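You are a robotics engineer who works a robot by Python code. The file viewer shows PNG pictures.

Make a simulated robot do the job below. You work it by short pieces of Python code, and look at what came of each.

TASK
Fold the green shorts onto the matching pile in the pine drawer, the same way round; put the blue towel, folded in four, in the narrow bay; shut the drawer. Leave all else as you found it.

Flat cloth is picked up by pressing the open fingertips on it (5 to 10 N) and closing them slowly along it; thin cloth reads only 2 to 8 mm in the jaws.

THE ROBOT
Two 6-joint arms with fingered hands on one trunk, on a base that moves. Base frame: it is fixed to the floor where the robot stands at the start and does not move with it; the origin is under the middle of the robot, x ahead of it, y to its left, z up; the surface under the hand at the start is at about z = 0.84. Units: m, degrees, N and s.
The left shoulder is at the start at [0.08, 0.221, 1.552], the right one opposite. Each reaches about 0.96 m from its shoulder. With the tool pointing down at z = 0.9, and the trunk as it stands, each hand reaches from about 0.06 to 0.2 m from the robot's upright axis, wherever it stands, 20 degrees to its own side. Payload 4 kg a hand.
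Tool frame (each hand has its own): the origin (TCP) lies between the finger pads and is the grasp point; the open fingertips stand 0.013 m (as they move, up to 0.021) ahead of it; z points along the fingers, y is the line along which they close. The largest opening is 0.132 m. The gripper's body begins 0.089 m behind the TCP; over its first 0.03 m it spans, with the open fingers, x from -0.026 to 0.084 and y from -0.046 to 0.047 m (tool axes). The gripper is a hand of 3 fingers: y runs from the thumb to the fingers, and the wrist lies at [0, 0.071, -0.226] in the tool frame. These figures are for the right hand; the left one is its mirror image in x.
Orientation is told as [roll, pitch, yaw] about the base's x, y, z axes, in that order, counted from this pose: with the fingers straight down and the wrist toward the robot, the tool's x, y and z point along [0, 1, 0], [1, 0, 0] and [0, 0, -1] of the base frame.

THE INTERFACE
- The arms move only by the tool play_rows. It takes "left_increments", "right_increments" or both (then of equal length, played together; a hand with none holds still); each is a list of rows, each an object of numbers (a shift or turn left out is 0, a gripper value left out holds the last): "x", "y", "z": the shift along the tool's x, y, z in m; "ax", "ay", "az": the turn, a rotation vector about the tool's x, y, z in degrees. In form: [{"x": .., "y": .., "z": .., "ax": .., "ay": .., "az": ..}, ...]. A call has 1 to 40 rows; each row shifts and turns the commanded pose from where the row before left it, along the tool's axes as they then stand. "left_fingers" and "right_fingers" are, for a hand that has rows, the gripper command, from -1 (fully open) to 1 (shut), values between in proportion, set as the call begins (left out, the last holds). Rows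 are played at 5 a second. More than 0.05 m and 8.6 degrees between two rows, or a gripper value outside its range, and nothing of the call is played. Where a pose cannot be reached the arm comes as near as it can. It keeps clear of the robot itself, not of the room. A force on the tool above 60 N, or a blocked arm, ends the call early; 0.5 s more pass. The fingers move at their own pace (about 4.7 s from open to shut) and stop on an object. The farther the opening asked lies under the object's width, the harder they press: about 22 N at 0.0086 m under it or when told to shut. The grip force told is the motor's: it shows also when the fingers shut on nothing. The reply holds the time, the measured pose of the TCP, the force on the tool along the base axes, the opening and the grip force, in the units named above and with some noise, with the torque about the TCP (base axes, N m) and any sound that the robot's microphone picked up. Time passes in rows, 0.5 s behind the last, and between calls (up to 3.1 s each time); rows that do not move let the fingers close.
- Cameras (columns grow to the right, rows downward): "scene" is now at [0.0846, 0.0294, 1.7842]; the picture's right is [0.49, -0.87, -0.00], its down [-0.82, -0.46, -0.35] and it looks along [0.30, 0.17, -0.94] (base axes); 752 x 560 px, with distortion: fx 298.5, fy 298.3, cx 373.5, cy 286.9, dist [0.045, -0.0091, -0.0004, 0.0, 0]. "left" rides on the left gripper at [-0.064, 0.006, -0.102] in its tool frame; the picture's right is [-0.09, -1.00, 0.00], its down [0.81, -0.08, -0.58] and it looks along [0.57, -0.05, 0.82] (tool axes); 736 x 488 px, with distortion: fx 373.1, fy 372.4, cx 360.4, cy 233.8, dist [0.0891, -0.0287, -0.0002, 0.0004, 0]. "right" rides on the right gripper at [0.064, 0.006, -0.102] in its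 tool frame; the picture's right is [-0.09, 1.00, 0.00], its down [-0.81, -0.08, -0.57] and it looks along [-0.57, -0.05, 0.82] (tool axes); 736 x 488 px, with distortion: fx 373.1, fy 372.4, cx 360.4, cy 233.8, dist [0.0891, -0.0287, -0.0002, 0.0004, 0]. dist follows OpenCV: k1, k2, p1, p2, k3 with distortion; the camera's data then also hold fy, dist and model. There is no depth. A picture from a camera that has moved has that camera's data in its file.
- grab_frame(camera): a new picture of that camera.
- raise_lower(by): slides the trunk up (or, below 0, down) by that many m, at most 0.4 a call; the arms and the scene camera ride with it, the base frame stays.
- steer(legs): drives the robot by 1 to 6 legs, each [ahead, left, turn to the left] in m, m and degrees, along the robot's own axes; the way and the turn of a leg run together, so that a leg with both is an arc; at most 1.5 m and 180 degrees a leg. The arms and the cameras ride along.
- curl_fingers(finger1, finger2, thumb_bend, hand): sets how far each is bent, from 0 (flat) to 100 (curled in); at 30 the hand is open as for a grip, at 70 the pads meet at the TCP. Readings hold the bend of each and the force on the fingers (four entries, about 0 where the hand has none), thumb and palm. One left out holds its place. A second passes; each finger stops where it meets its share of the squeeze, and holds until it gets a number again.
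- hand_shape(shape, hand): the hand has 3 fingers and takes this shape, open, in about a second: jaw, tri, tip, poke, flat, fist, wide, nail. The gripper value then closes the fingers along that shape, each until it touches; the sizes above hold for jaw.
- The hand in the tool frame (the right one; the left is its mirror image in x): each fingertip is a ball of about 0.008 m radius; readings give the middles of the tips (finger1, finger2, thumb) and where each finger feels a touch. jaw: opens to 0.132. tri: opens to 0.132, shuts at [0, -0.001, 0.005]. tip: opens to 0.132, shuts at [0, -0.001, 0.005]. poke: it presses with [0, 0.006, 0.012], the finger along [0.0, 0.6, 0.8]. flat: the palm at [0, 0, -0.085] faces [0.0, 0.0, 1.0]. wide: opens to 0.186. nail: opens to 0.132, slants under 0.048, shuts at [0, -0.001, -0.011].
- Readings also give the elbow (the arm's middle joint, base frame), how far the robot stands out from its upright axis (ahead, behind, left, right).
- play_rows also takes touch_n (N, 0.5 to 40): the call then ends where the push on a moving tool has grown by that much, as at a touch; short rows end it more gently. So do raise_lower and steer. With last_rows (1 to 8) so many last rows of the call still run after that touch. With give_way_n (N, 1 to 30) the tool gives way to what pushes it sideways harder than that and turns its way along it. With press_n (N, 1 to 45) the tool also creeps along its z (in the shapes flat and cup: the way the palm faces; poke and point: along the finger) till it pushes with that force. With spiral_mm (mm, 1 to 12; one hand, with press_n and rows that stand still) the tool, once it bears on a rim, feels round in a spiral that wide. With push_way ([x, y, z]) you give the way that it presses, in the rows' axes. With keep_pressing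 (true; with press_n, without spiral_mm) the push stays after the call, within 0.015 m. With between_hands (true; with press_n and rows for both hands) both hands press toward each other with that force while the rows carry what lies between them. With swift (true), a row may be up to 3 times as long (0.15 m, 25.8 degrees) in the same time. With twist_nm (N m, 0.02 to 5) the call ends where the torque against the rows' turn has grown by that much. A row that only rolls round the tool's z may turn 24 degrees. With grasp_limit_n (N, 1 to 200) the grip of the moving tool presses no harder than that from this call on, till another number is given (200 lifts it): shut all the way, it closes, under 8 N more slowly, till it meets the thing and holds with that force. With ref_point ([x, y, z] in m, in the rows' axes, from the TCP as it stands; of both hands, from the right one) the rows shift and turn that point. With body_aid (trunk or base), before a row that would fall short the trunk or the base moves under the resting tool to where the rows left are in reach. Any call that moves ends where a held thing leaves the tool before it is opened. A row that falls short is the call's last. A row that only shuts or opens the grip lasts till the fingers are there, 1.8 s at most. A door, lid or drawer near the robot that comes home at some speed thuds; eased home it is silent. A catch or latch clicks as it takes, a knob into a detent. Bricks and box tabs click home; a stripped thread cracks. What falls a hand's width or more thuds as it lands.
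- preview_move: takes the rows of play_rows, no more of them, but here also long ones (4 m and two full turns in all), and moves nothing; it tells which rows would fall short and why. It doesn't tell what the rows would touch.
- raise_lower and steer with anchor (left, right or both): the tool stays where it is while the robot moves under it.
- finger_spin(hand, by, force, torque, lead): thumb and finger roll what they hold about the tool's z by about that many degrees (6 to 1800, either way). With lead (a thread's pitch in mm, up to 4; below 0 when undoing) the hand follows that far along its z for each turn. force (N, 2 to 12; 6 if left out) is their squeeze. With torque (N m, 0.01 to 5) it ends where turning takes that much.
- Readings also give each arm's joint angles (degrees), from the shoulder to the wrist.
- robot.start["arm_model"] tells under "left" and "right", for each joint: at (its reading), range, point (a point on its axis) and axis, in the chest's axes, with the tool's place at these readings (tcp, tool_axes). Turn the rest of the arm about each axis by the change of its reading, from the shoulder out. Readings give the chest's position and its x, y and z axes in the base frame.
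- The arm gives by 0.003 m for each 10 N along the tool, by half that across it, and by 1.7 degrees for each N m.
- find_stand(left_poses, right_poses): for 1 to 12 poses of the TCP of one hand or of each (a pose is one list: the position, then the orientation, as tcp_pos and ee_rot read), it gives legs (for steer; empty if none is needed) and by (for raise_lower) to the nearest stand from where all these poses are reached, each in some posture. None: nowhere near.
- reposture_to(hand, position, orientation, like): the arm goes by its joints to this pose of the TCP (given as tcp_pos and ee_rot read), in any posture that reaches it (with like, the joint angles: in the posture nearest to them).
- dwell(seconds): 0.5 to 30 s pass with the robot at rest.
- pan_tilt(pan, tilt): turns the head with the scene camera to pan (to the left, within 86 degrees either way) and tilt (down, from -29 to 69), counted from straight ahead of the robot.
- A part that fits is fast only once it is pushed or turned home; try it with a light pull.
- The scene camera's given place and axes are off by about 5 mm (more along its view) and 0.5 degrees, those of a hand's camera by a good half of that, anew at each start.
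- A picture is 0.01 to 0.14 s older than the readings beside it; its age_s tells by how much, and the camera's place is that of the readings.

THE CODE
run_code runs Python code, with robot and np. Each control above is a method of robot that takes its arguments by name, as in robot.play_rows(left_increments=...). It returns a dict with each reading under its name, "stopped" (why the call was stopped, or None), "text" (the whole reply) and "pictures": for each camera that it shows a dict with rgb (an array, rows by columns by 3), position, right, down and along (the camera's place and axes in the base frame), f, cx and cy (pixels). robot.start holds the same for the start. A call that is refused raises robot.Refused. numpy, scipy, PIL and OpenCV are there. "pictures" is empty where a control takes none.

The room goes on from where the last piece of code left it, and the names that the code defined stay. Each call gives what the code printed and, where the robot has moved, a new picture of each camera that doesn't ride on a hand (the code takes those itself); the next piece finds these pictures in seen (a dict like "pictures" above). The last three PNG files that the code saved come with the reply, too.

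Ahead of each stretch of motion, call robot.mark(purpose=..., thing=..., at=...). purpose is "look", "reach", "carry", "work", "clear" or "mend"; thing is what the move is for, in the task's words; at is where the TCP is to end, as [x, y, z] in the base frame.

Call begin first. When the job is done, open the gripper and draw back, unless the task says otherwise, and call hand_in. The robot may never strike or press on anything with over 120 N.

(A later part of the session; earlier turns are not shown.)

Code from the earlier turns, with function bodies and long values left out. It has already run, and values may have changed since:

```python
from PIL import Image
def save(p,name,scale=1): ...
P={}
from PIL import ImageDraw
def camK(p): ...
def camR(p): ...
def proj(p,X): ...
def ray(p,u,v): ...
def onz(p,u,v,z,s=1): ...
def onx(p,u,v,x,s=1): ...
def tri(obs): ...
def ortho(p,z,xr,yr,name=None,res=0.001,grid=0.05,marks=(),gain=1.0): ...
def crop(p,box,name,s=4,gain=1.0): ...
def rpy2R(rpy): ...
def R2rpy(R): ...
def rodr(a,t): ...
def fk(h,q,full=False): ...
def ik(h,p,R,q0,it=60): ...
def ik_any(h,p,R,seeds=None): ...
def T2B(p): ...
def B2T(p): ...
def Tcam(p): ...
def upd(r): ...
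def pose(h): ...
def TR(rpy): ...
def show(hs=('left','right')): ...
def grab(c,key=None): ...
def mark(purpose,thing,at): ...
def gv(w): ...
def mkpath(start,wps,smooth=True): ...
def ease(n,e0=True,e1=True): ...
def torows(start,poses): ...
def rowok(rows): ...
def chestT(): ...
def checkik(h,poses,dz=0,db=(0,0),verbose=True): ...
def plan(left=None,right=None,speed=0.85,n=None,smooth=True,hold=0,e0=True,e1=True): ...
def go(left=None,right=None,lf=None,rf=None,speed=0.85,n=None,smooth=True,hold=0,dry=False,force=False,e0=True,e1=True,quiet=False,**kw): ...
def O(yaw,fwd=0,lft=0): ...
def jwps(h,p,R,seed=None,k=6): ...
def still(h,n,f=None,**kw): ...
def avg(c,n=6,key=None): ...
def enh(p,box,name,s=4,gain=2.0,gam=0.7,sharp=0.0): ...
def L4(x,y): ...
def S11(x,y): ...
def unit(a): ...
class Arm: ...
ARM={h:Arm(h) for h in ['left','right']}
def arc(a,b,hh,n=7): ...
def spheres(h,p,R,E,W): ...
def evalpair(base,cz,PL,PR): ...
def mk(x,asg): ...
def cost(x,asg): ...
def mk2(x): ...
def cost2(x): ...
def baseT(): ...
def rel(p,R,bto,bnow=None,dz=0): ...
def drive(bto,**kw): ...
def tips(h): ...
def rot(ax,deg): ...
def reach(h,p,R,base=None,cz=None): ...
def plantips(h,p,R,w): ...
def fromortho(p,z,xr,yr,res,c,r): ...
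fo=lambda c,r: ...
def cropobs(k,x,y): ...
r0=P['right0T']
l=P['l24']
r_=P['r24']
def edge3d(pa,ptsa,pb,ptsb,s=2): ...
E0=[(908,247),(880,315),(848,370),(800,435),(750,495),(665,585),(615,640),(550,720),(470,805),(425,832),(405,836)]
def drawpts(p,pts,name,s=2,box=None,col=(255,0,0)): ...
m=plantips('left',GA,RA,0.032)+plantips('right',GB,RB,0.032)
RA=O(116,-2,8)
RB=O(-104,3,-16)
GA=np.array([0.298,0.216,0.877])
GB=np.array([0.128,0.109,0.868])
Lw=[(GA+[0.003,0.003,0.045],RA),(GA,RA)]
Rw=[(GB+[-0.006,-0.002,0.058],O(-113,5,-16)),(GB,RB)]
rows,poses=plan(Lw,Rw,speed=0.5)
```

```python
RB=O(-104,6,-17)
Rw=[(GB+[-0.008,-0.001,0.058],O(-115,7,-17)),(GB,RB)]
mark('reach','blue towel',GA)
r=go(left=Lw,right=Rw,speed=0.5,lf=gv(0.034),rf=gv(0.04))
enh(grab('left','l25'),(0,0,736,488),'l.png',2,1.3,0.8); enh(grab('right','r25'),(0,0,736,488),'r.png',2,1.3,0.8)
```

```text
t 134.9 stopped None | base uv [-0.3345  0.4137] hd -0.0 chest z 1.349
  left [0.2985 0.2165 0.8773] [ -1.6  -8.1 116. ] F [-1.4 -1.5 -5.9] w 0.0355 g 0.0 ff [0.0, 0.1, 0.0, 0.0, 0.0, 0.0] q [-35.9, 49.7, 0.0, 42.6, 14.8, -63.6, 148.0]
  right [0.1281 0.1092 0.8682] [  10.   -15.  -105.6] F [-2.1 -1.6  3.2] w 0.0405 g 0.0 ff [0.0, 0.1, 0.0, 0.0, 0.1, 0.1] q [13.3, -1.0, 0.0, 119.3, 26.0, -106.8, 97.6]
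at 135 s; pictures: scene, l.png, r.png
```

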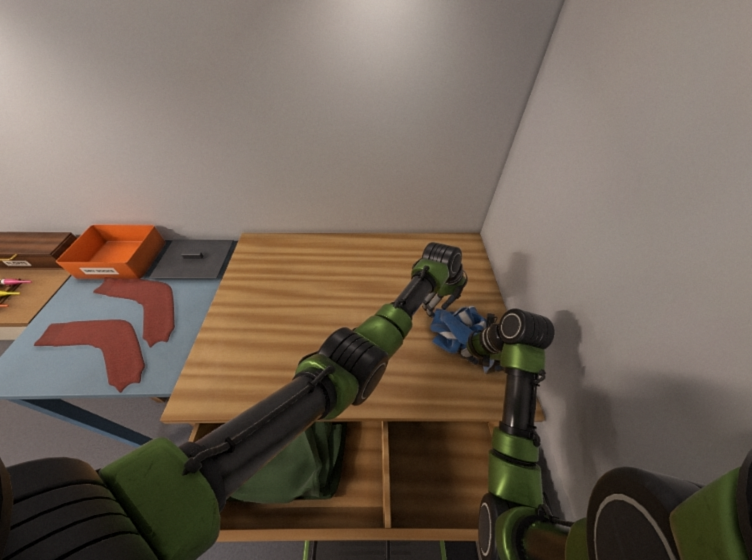

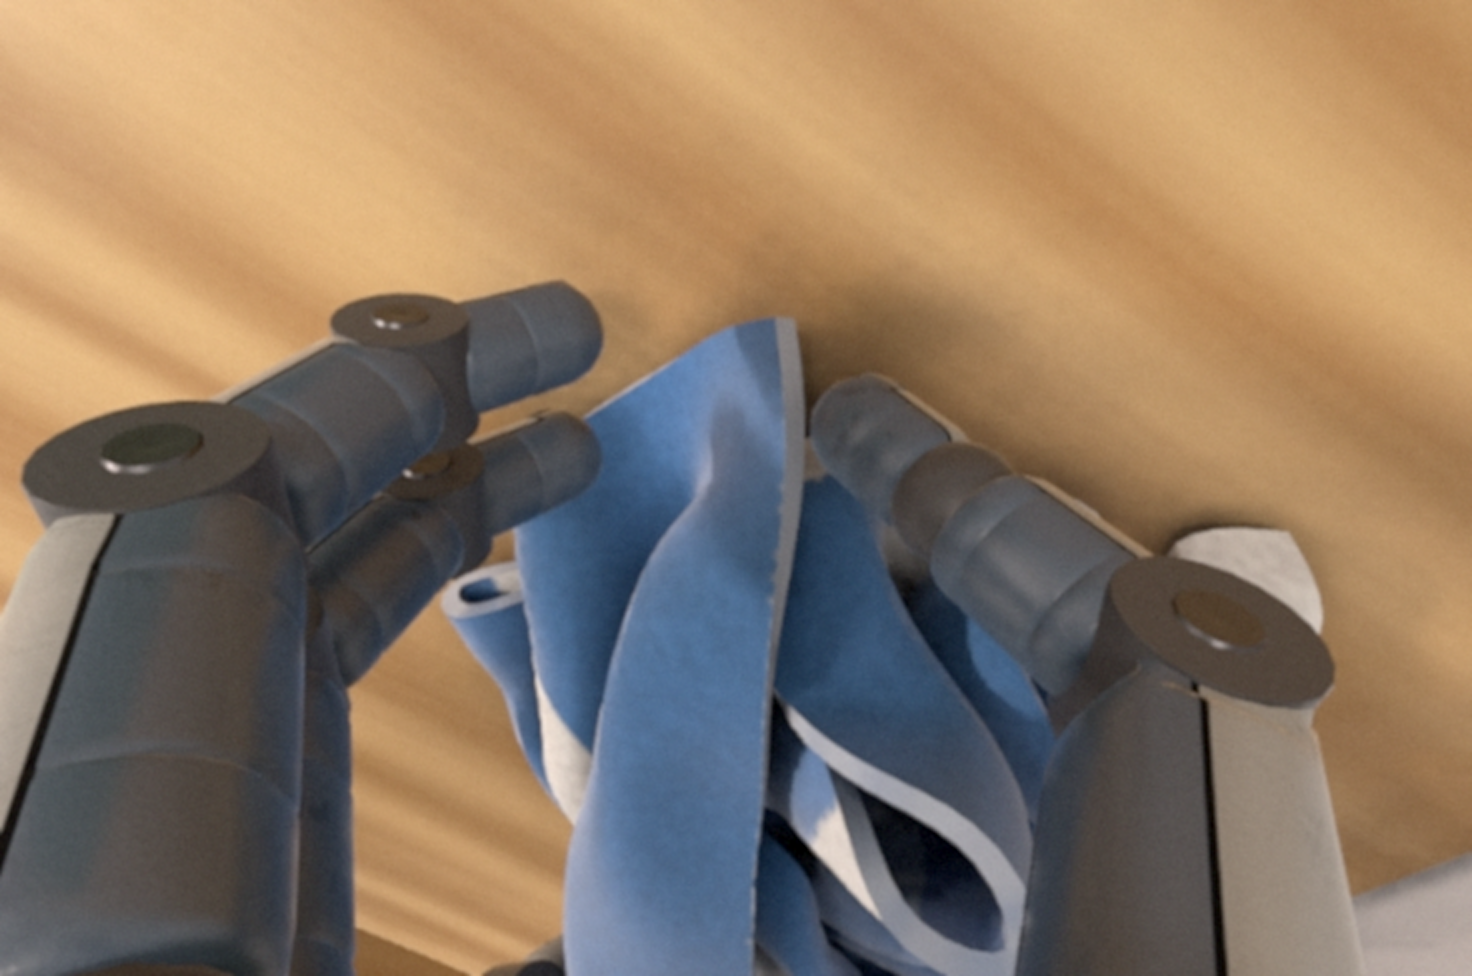

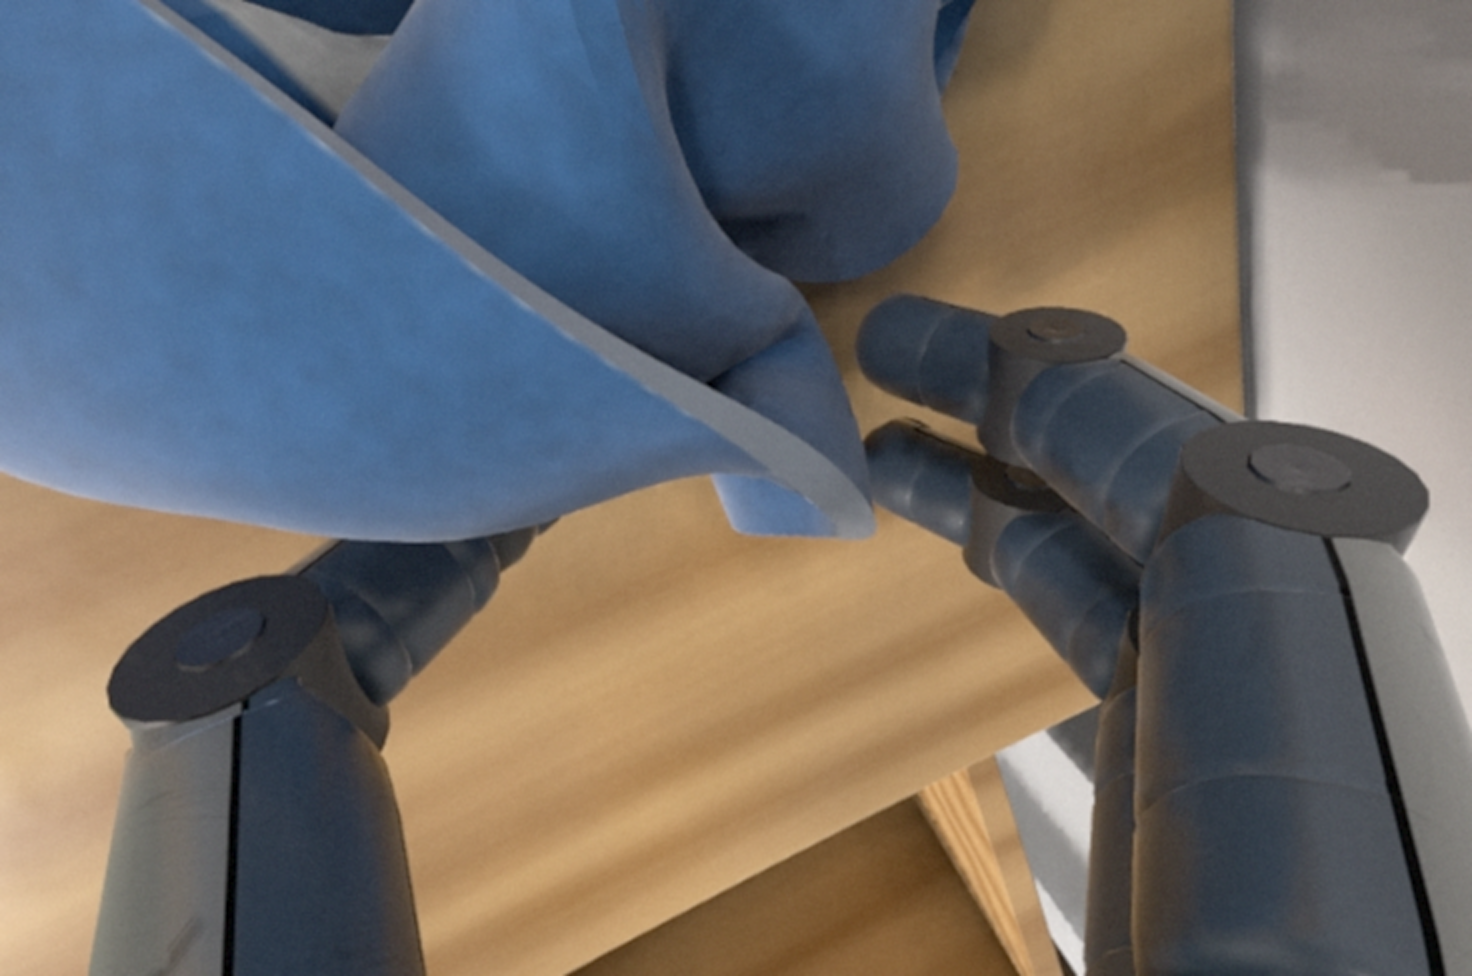

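```python
pl_,Rl_=pose('left'); pr_,Rr_=pose('right')
mark('work','blue towel',pl_)
r=go(left=[(pl_+[-0.002,-0.001,-0.002],Rl_)],right=[(pr_+[-0.001,-0.004,-0.004],Rr_)],n=6,hold=2,lf=1,rf=1)
enh(grab('left','l26'),(0,0,736,488),'l.png',2,1.3,0.8); enh(grab('right','r26'),(0,0,736,488),'r.png',2,1.3,0.8)
```

```text
t 139.0 stopped None | base uv [-0.3345  0.4137] hd -0.0 chest z 1.349
  left [0.2967 0.2162 0.8748] [ -1.6  -8.1 116. ] F [-1.  -1.3 -5.7] w 0.0 g 21.7 ff [0.0, 0.0, 0.0, 0.0, 0.0, 0.0] q [-36.0, 49.4, 0.0, 42.8, 14.8, -63.5, 148.1]
  right [0.128  0.1056 0.8645] [  10.   -15.  -105.6] F [-2.1 -1.2  3. ] w 0.0 g 21.8 ff [0.0, 0.0, 0.1, 0.0, 0.0, 0.1] q [13.9, -1.1, 0.0, 118.7, 26.1, -106.5, 96.8]
at 139 s; pictures: scene, l.png, r.png
```

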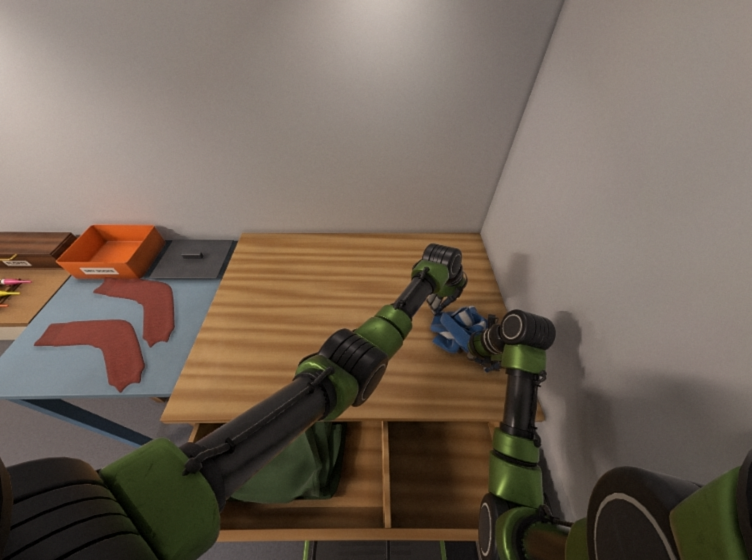

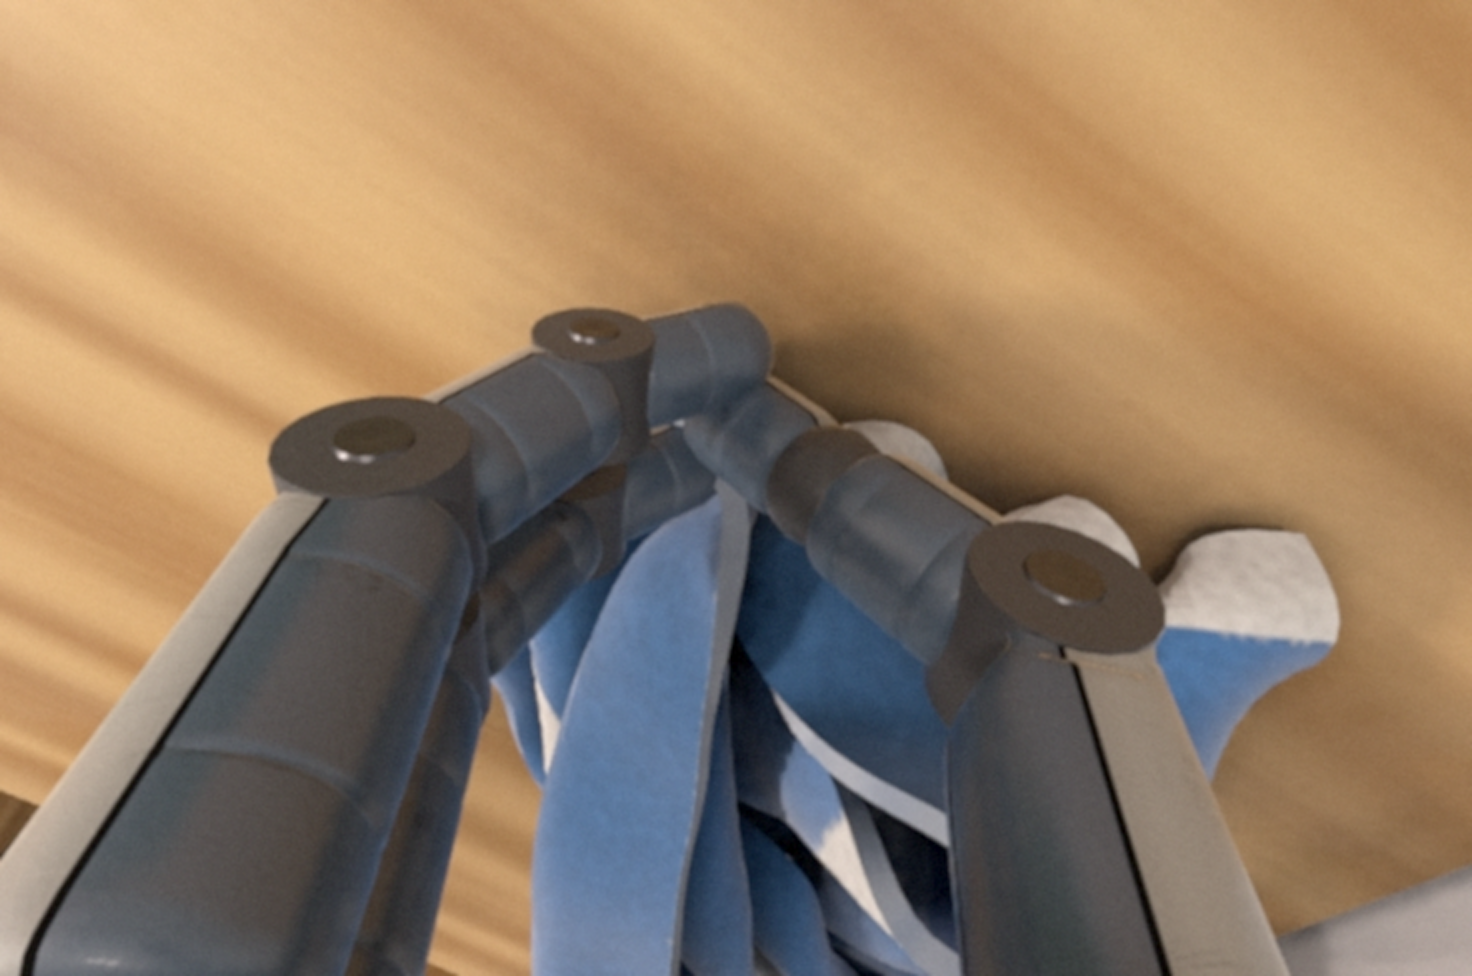

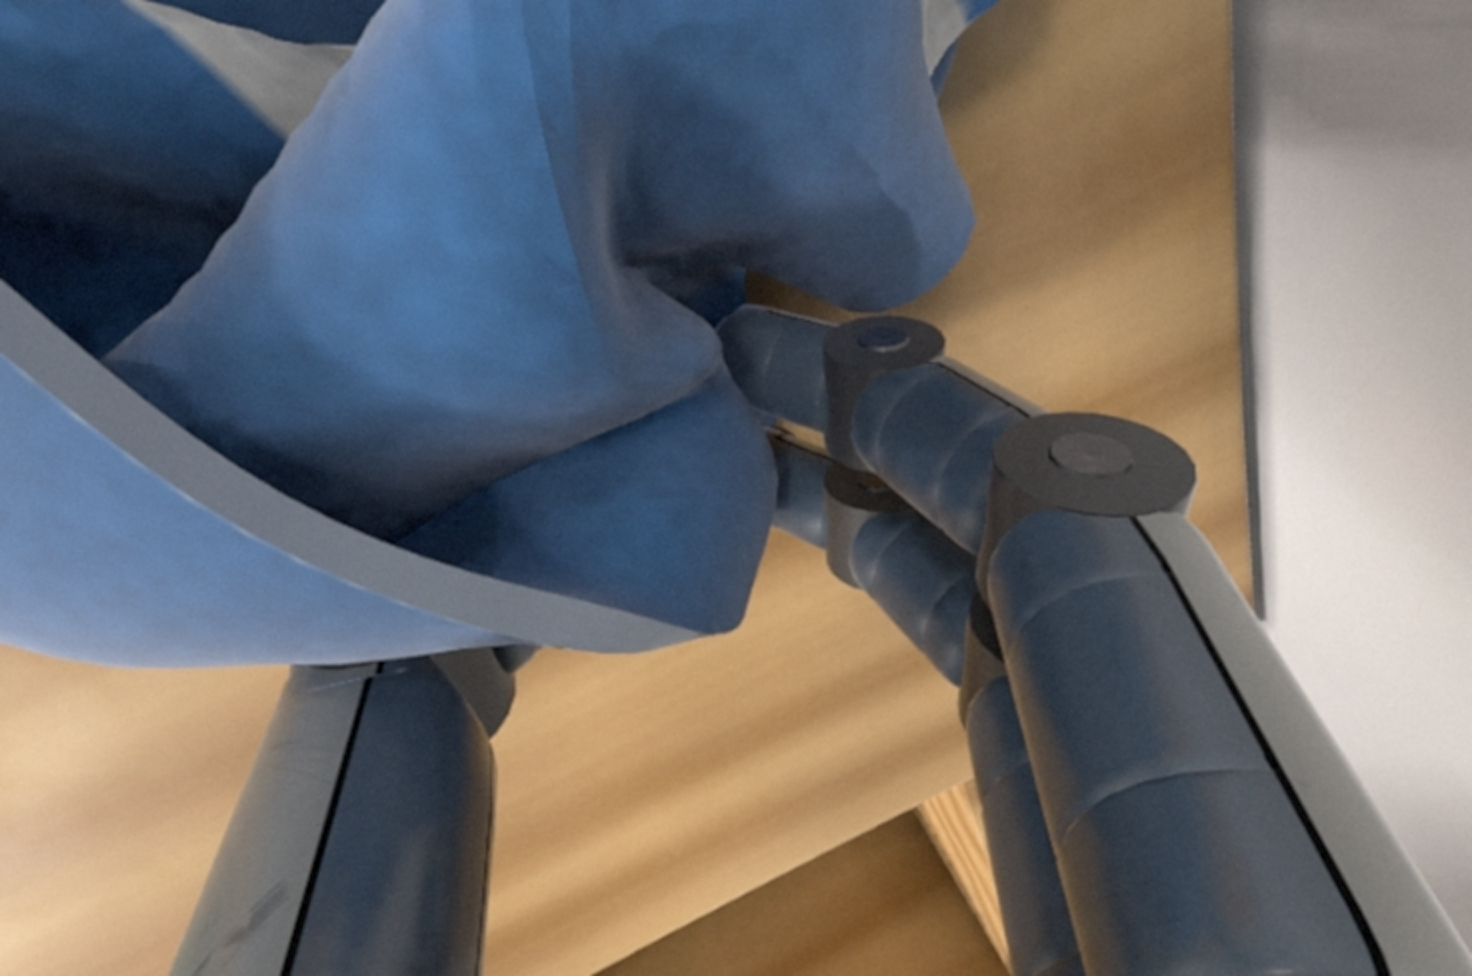

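```python
pl_,Rl_=pose('left'); pr_,Rr_=pose('right')
mark('carry','blue towel',pl_+[-0.01,0.02,0.06])
r=go(left=[(pl_+[-0.012,0.015,0.06],Rl_)],right=[(pr_+[0.005,0.012,0.06],O(-112,10,-14))],speed=0.3)
enh(grab('left','l27'),(0,0,736,488),'l.png',2,1.3,0.8); enh(grab('right','r27'),(0,0,736,488),'r.png',2,1.3,0.8)
```

```text
t 140.8 stopped None | base uv [-0.3345  0.4137] hd -0.0 chest z 1.349
  left [0.2846 0.2312 0.9351] [ -1.6  -8.1 116. ] F [-1.5 -1.6 -6. ] w 0.0 g 21.9 ff [0.0, 0.1, 0.0, 0.0, 0.1, 0.0] q [-35.6, 45.6, 0.0, 60.1, 13.8, -76.6, 151.2]
  right [0.1327 0.1173 0.9243] [  14.7   -9.2 -112.8] F [-2.3 -1.6  2.9] w 0.0 g 22.8 ff [0.1, 0.0, 0.1, 0.0, 0.1, 0.1] q [14.5, -0.3, 0.0, 127.8, 30.3, -107.1, 106.3]
at 141 s; pictures: scene, l.png, r.png
```

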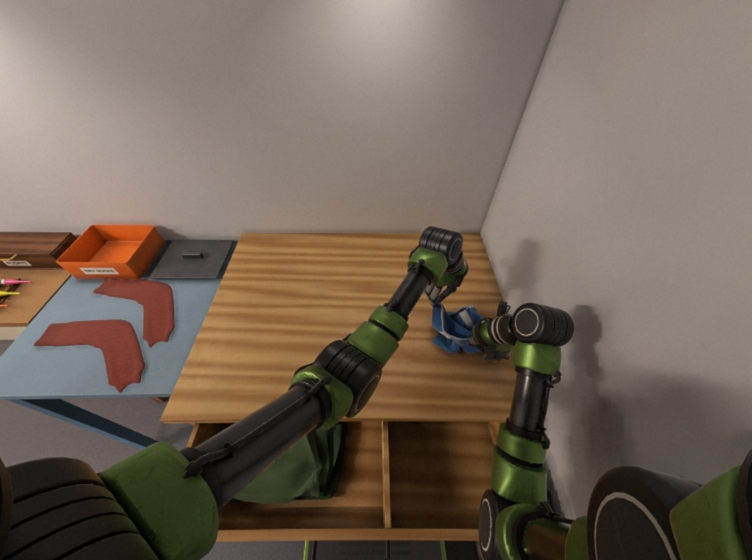

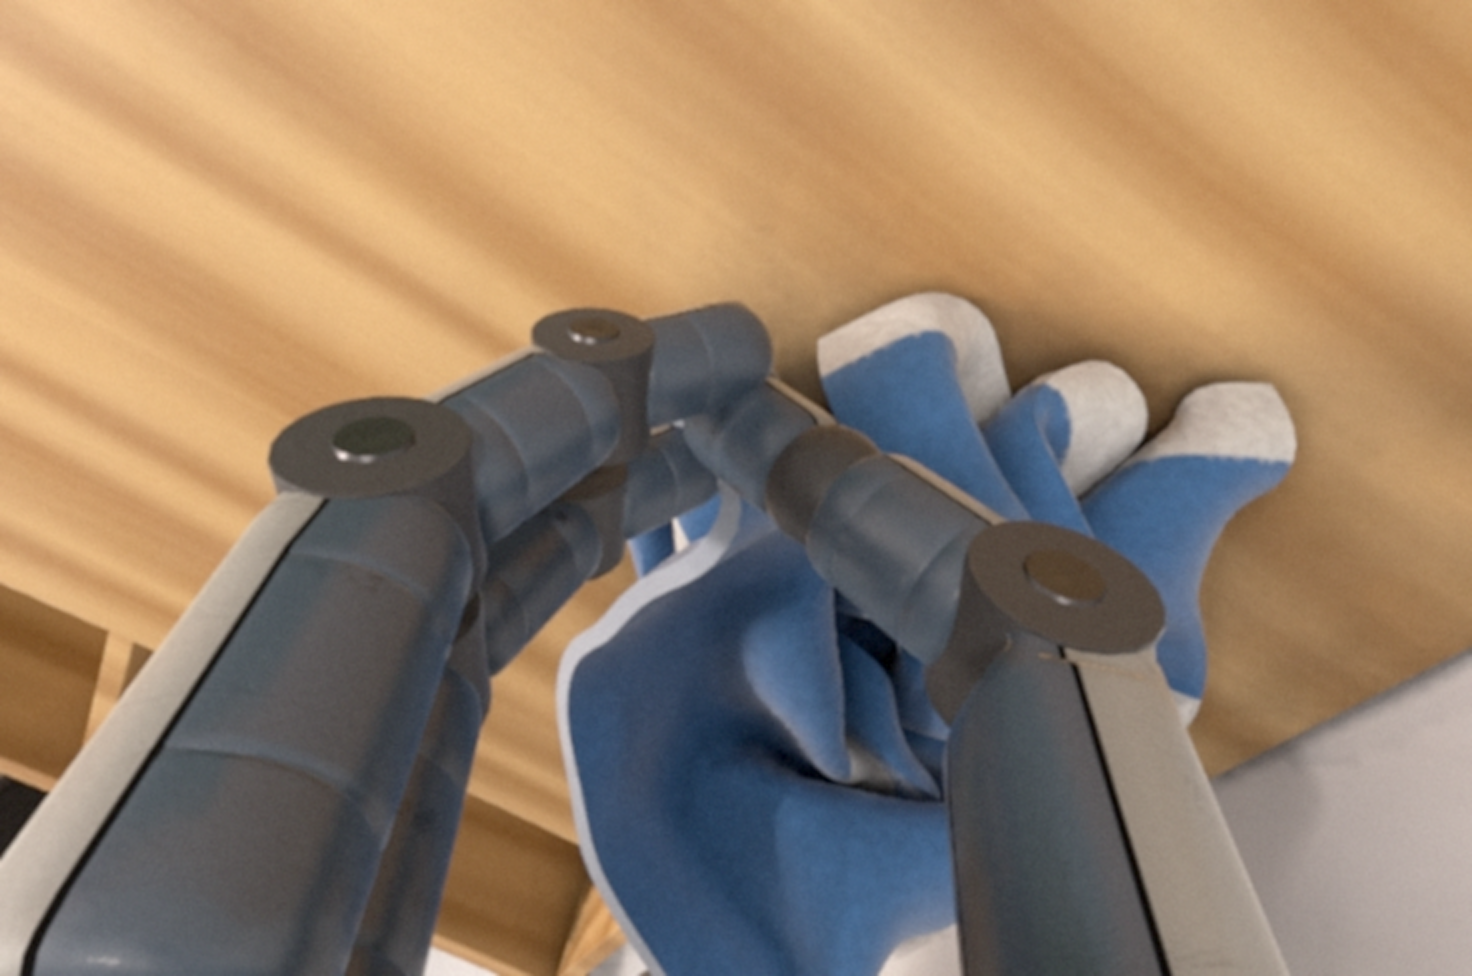

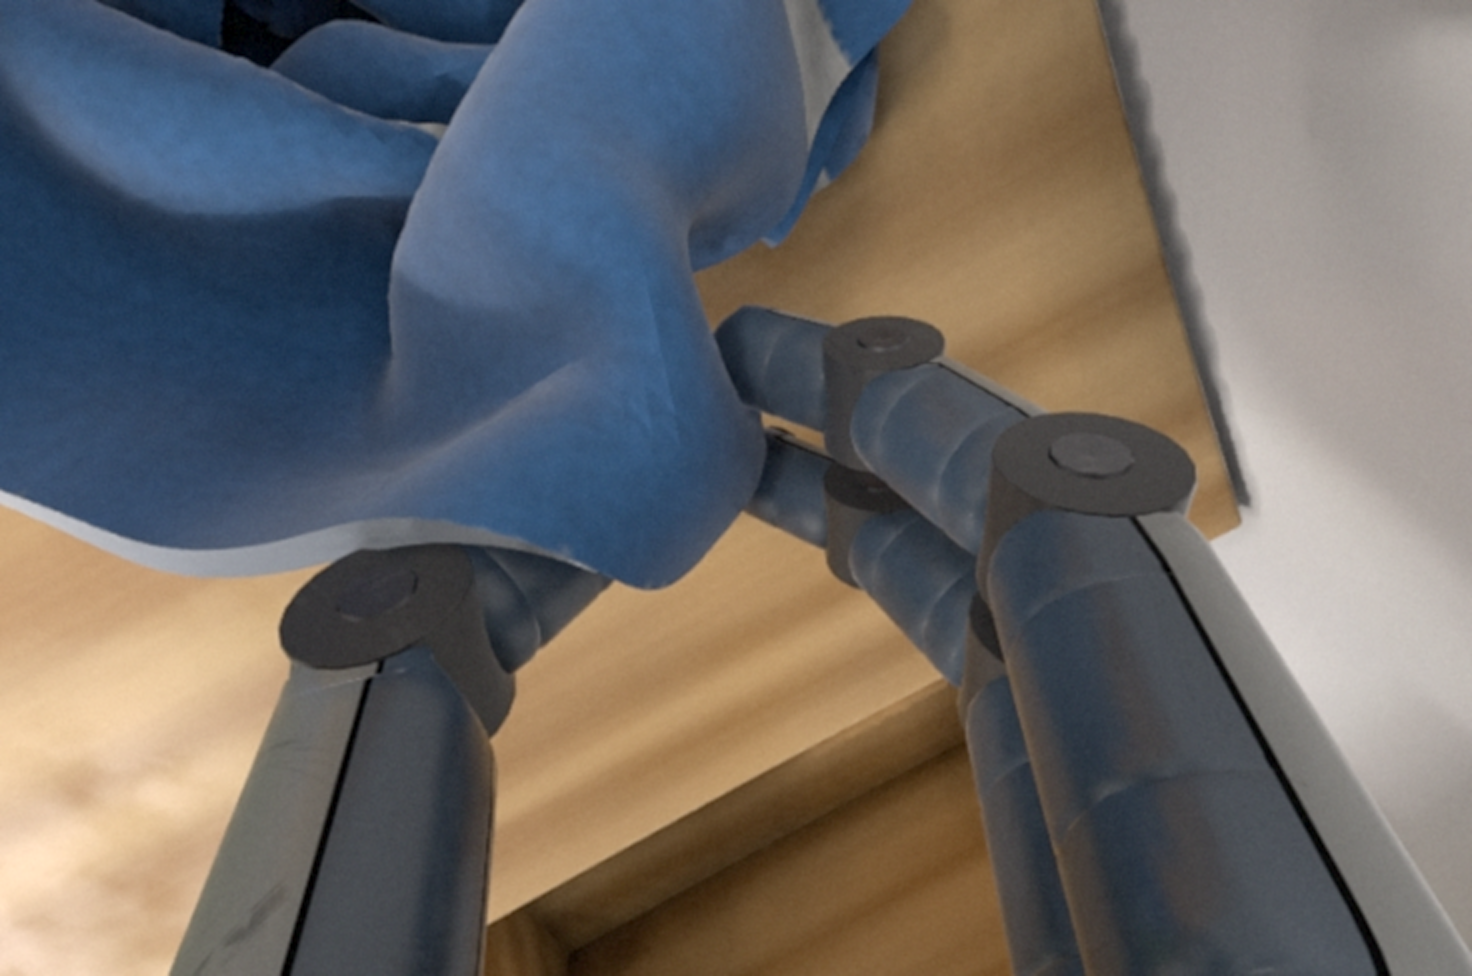

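```python
Lw=[([0.265,0.37,1.04],O(130,8,4)),([0.20,0.545,1.20],O(148,25,0))]
for rw in [[([0.165,0.18,1.03],O(-85,35,-8)),([0.20,0.297,1.20],O(-30,70,0))],[([0.165,0.18,1.03],O(-90,38,-8)),([0.20,0.297,1.20],O(-45,65,0))]]:
    rows,poses=plan(Lw,rw,speed=0.6); print(evalpair(baseT(),1.35,poses['left'],poses['right']),np.round([np.linalg.norm(a[0]-b[0]) for a,b in zip(poses['left'],poses['right'])],3))
    go(left=Lw,right=rw,speed=0.6,dry=True)
```

```text
(np.float64(-14.405920132282716), np.float64(0.07781643054786928), np.float64(0.6532754701709826), np.float64(0.04324964581886931)) [0.19  0.191 0.192 0.193 0.195 0.197 0.2   0.203 0.206 0.209 0.213 0.216
 0.22  0.224 0.229 0.233 0.238 0.243 0.246 0.248]
  ik left bad [] min [ -35.   28.    0.   62.    9. -109.  151.] max [ -9.  45.   0. 141.  14. -77. 163.] min v of joints 0.24
  ik right bad [(9, 0.011), (10, 0.022), (11, 0.033), (12, 0.044), (13, 0.055), (14, 0.065), (15, 0.074), (16, 0.081), (17, 0.087), (18, 0.092), (19, 0.094)] min [ -15.    0.    0.  128.   13. -115.   45.] max [  14.   20.    0.  147.   39. -107.  105.] min v of joints 0.11
rows 20
right hand would fall short: row 10, 11, 12, 13, 14, 15, 16, 17, 18, 20 (row 10: joint 5 at its end (1 is at the shoulder); short by 0.01 m and 3.0 degrees; no clear posture reaches the last pose from here; it does with the base 0.0 m ahead and 0.1 to the left and the trunk moved by 0.15; with body_aid the robot looks for a place from which the rows are in reach)
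left fingertips at the last pose, as now bent (base frame): [[0.435, 0.258, 1.199], [0.425, 0.237, 1.19], [0.434, 0.245, 1.198]]
right fingertips at the last pose, as now bent (base frame): [[0.485, 0.013, 1.208], [0.485, -0.008, 1.196], [0.479, 0.007, 1.193]]
(np.float64(-11.851271603358029), np.float64(0.07929015170305616), np.float64(0.6522229885188106), np.float64(0.043272855876424876)) [0.191 0.193 0.196 0.199 0.203 0.206 0.21  0.214 0.218 0.222 0.226 0.229
 0.233 0.237 0.24  0.244 0.247 0.248]
  ik left bad [] min [ -35.   28.    0.   63.    9. -109.  151.] max [ -9.  45.   0. 141.  14. -78. 163.] min v of joints 0.24
  ik right bad [(12, 0.014), (13, 0.029), (14, 0.046), (15, 0.062), (16, 0.075), (17, 0.081)] min [ -12.   -0.    0.  128.   26. -115.   64.] max [  14.   22.    0.  147.   39. -106.  105.] min v of joints 0.11
rows 18
right hand would fall short: row 13, 14, 15, 16, 17 (row 13: joint 3, 5 at its end (1 is at the shoulder); short by 0.012 m and 3.0 degrees; no clear posture reaches the last pose from here; it does with the base 0.0 m ahead and 0.1 to the left and the trunk moved by 0.15; with body_aid the robot looks for a place from which the rows are in reach)
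left fingertips at the last pose, as now bent (base frame): [[0.435, 0.258, 1.199], [0.425, 0.237, 1.19], [0.434, 0.245, 1.198]]
right fingertips at the last pose, as now bent (base frame): [[0.487, 0.01, 1.209], [0.483, -0.008, 1.193], [0.479, 0.009, 1.194]]
at 141 s; pictures: scene
```

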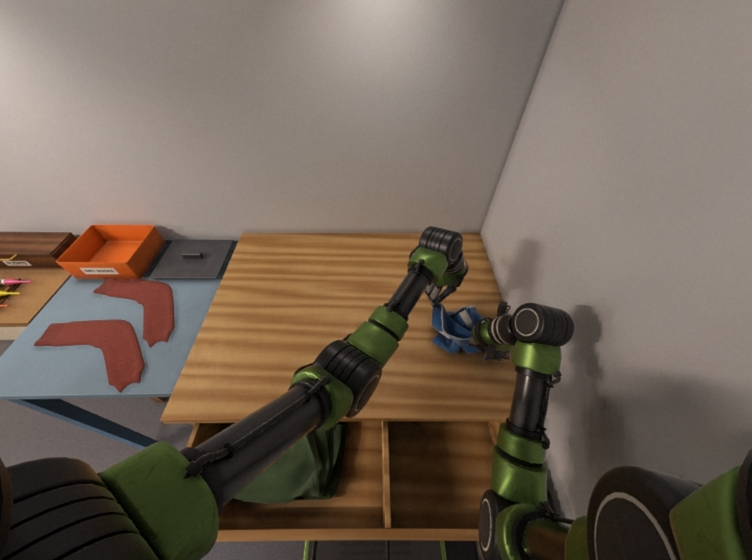

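```python
Lw=[([0.315,0.38,1.03],O(130,10,4)),([0.345,0.560,1.15],O(148,28,0))]
Rw=[([0.225,0.19,1.02],O(-88,38,-8)),([0.345,0.312,1.15],O(-38,64,0))]
rows,poses=plan(Lw,Rw,speed=0.6); e=evalpair(baseT(),1.35,poses['left'],poses['right']); print(e,np.round([np.linalg.norm(a[0]-b[0]) for a,b in zip(poses['left'],poses['right'])],3))
go(left=Lw,right=Rw,speed=0.6,dry=True)
if e[0]>2:
    mark('carry','blue towel',[0.345,0.56,1.38])
    r=go(left=Lw,right=Rw,speed=0.6)
    s=grab('scene','s28'); enh(s,(250,150,520,400),'s0.png',4,1.6,0.9,0.5)
    if not r['stopped']:
        upd(robot.raise_lower(by=0.23)); show()
    s=grab('scene','s29'); enh(s,(250,150,520,420),'s.png',4,1.6,0.9,0.5)
```

```text
(np.float64(3.671829313509093), np.float64(0.076587476168634), np.float64(0.6548158928581688), np.float64(0.048197472147580495)) [0.189 0.187 0.186 0.186 0.186 0.188 0.19  0.193 0.197 0.201 0.206 0.211
 0.216 0.222 0.228 0.234 0.241 0.246 0.248]
  ik left bad [] min [-35.  31.   0.  62.  11. -86. 151.] max [ -4.  45.   0. 116.  16. -77. 155.] min v of joints 0.24
  ik right bad [] min [ -11.    1.    0.  118.   19. -111.   47.] max [  13.   28.    0.  130.   36. -103.  106.] min v of joints 0.11
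rows 19
every row is in reach
left fingertips at the last pose, as now bent (base frame): [[0.574, 0.301, 1.15], [0.565, 0.28, 1.14], [0.574, 0.288, 1.149]]
right fingertips at the last pose, as now bent (base frame): [[0.626, 0.055, 1.158], [0.623, 0.035, 1.145], [0.618, 0.051, 1.143]]
t 145.2 stopped None | base uv [-0.3345  0.4137] hd -0.0 chest z 1.349
  left [0.3437 0.5602 1.1503] [-15.9  23.5 144.8] F [-1.1 -5.  -9.1] w 0.0 g 21.5 ff [0.0, 0.1, 0.0, 0.1, 0.0, 0.0] q [-4.7, 31.6, 0.0, 117.2, 15.5, -84.6, 155.1]
  right [0.3445 0.3137 1.1505] [ 51.8 -45.2 -60.7] F [-0.2  1.9  0.5] w 0.0 g 21.8 ff [0.0, 0.1, 0.1, 0.0, 0.0, 0.1] q [-10.6, 27.6, 0.0, 119.3, 19.1, -111.7, 47.5]
t 149.0 stopped None | base uv [-0.3345  0.4137] hd -0.0 chest z 1.579
  left [0.3444 0.5605 1.3793] [-15.9  23.5 144.8] F [-1.1 -4.6 -9. ] w 0.0 g 21.9 ff [0.1, 0.1, 0.0, 0.0, 0.0, 0.0] q [-4.7, 31.5, 0.0, 117.3, 15.5, -84.6, 155.1]
  right [0.3453 0.3141 1.3795] [ 51.7 -45.2 -60.6] F [-0.5  2.4  1. ] w 0.0 g 22.0 ff [0.0, 0.0, 0.0, 0.0, 0.0, 0.0] q [-10.6, 27.5, 0.0, 119.3, 19.1, -111.6, 47.5]
at 150 s; pictures: scene, s0.png, s.png
```

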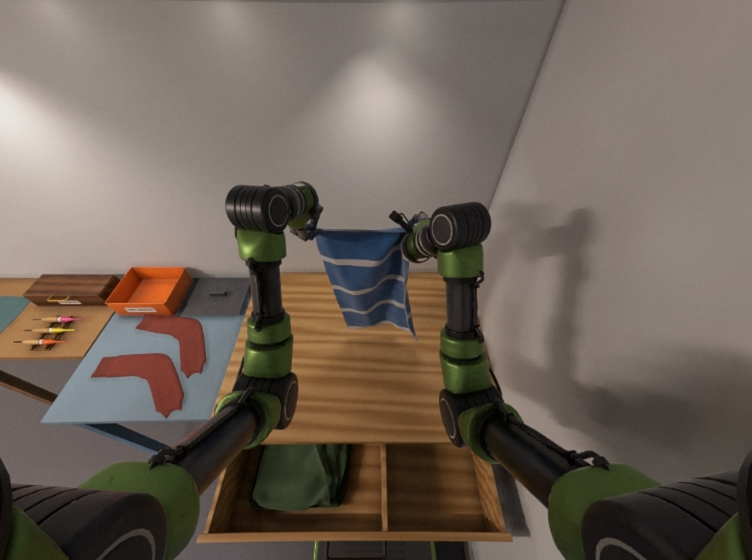

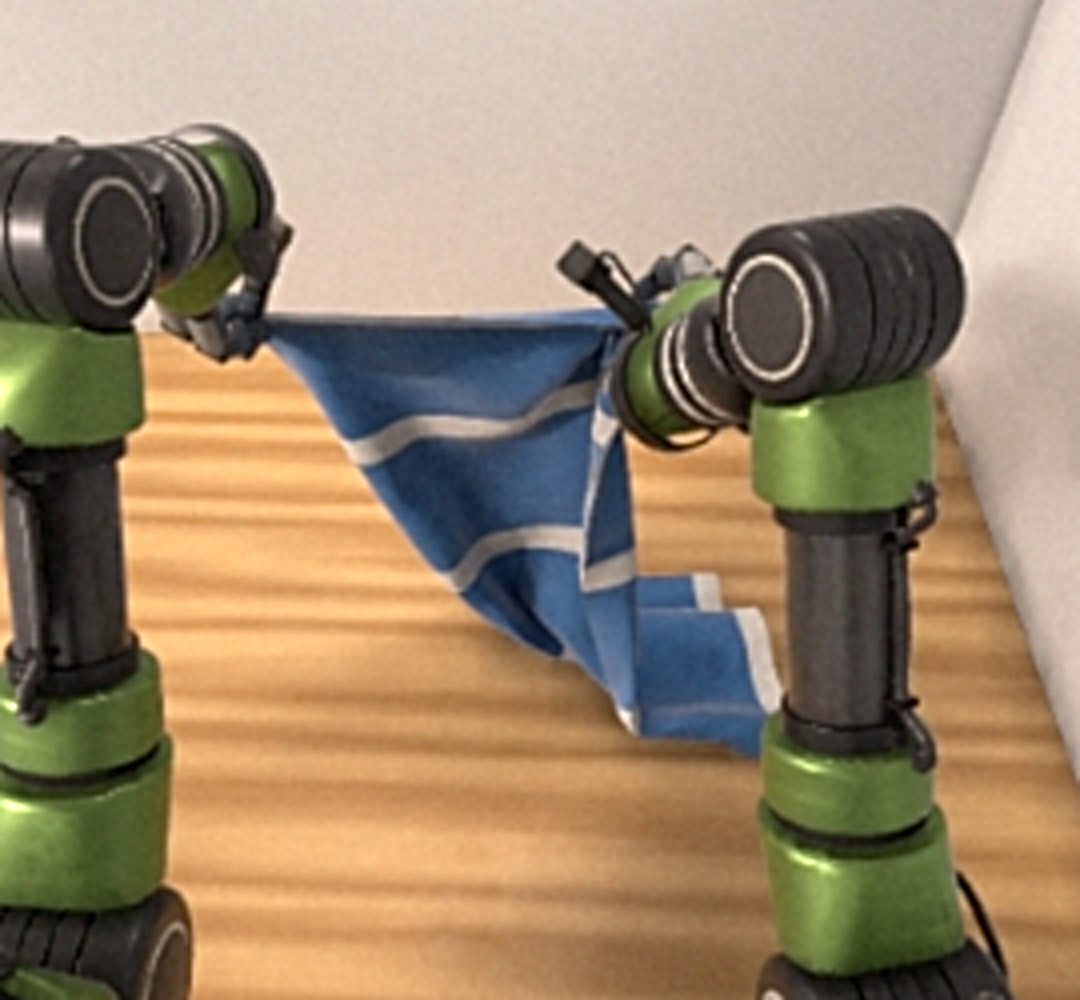

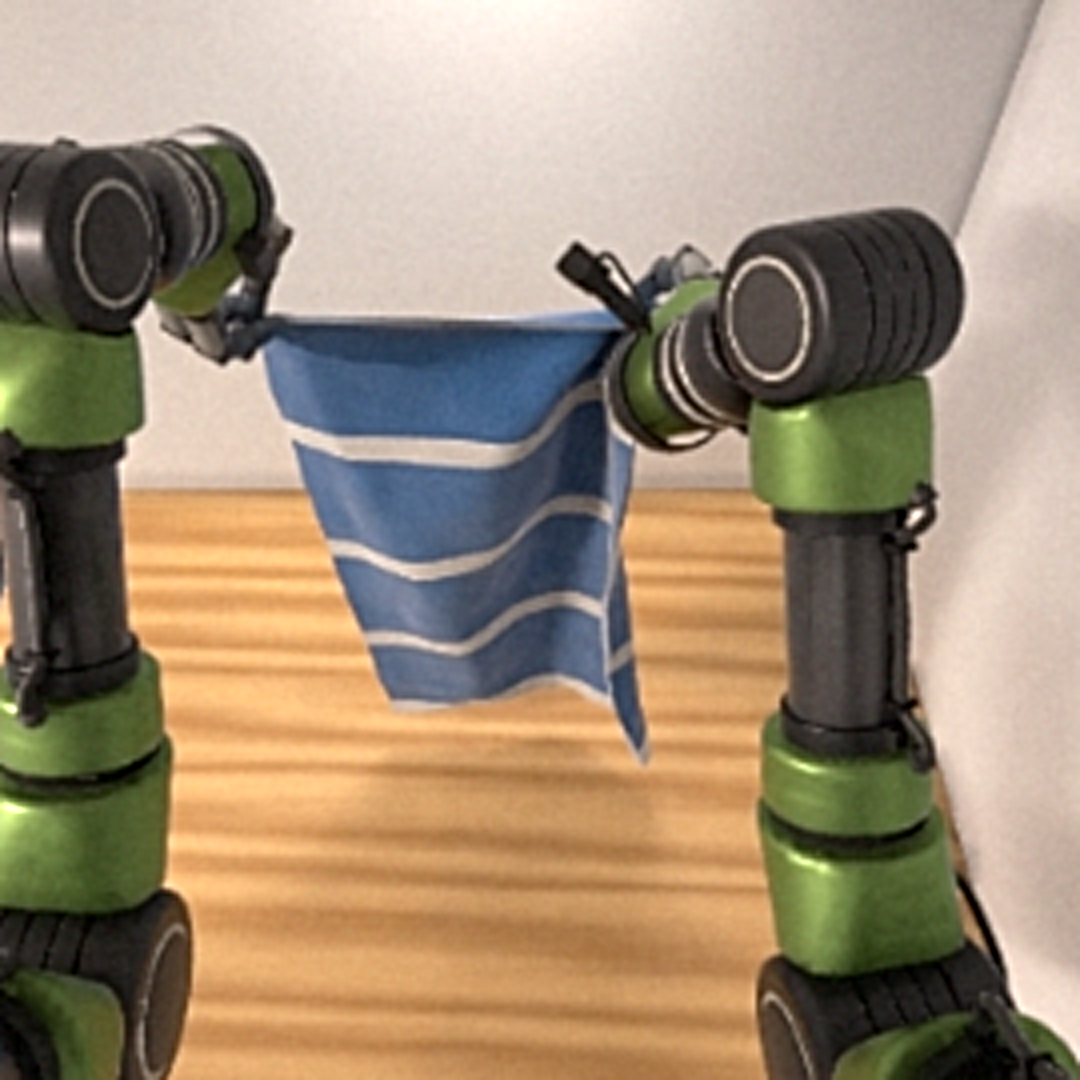

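```python
l=avg('left',2,'l29'); r_=avg('right',2,'r29'); s=avg('scene',6,'s29')
enh(l,(0,0,736,488),'l.png',2,1.3,0.8); enh(r_,(0,0,736,488),'r.png',2,1.3,0.8); enh(s,(300,200,450,350),'s.png',8,1.8,0.9,0.8)
```

```text
at 152 s; pictures: l.png, r.png, s.png
```

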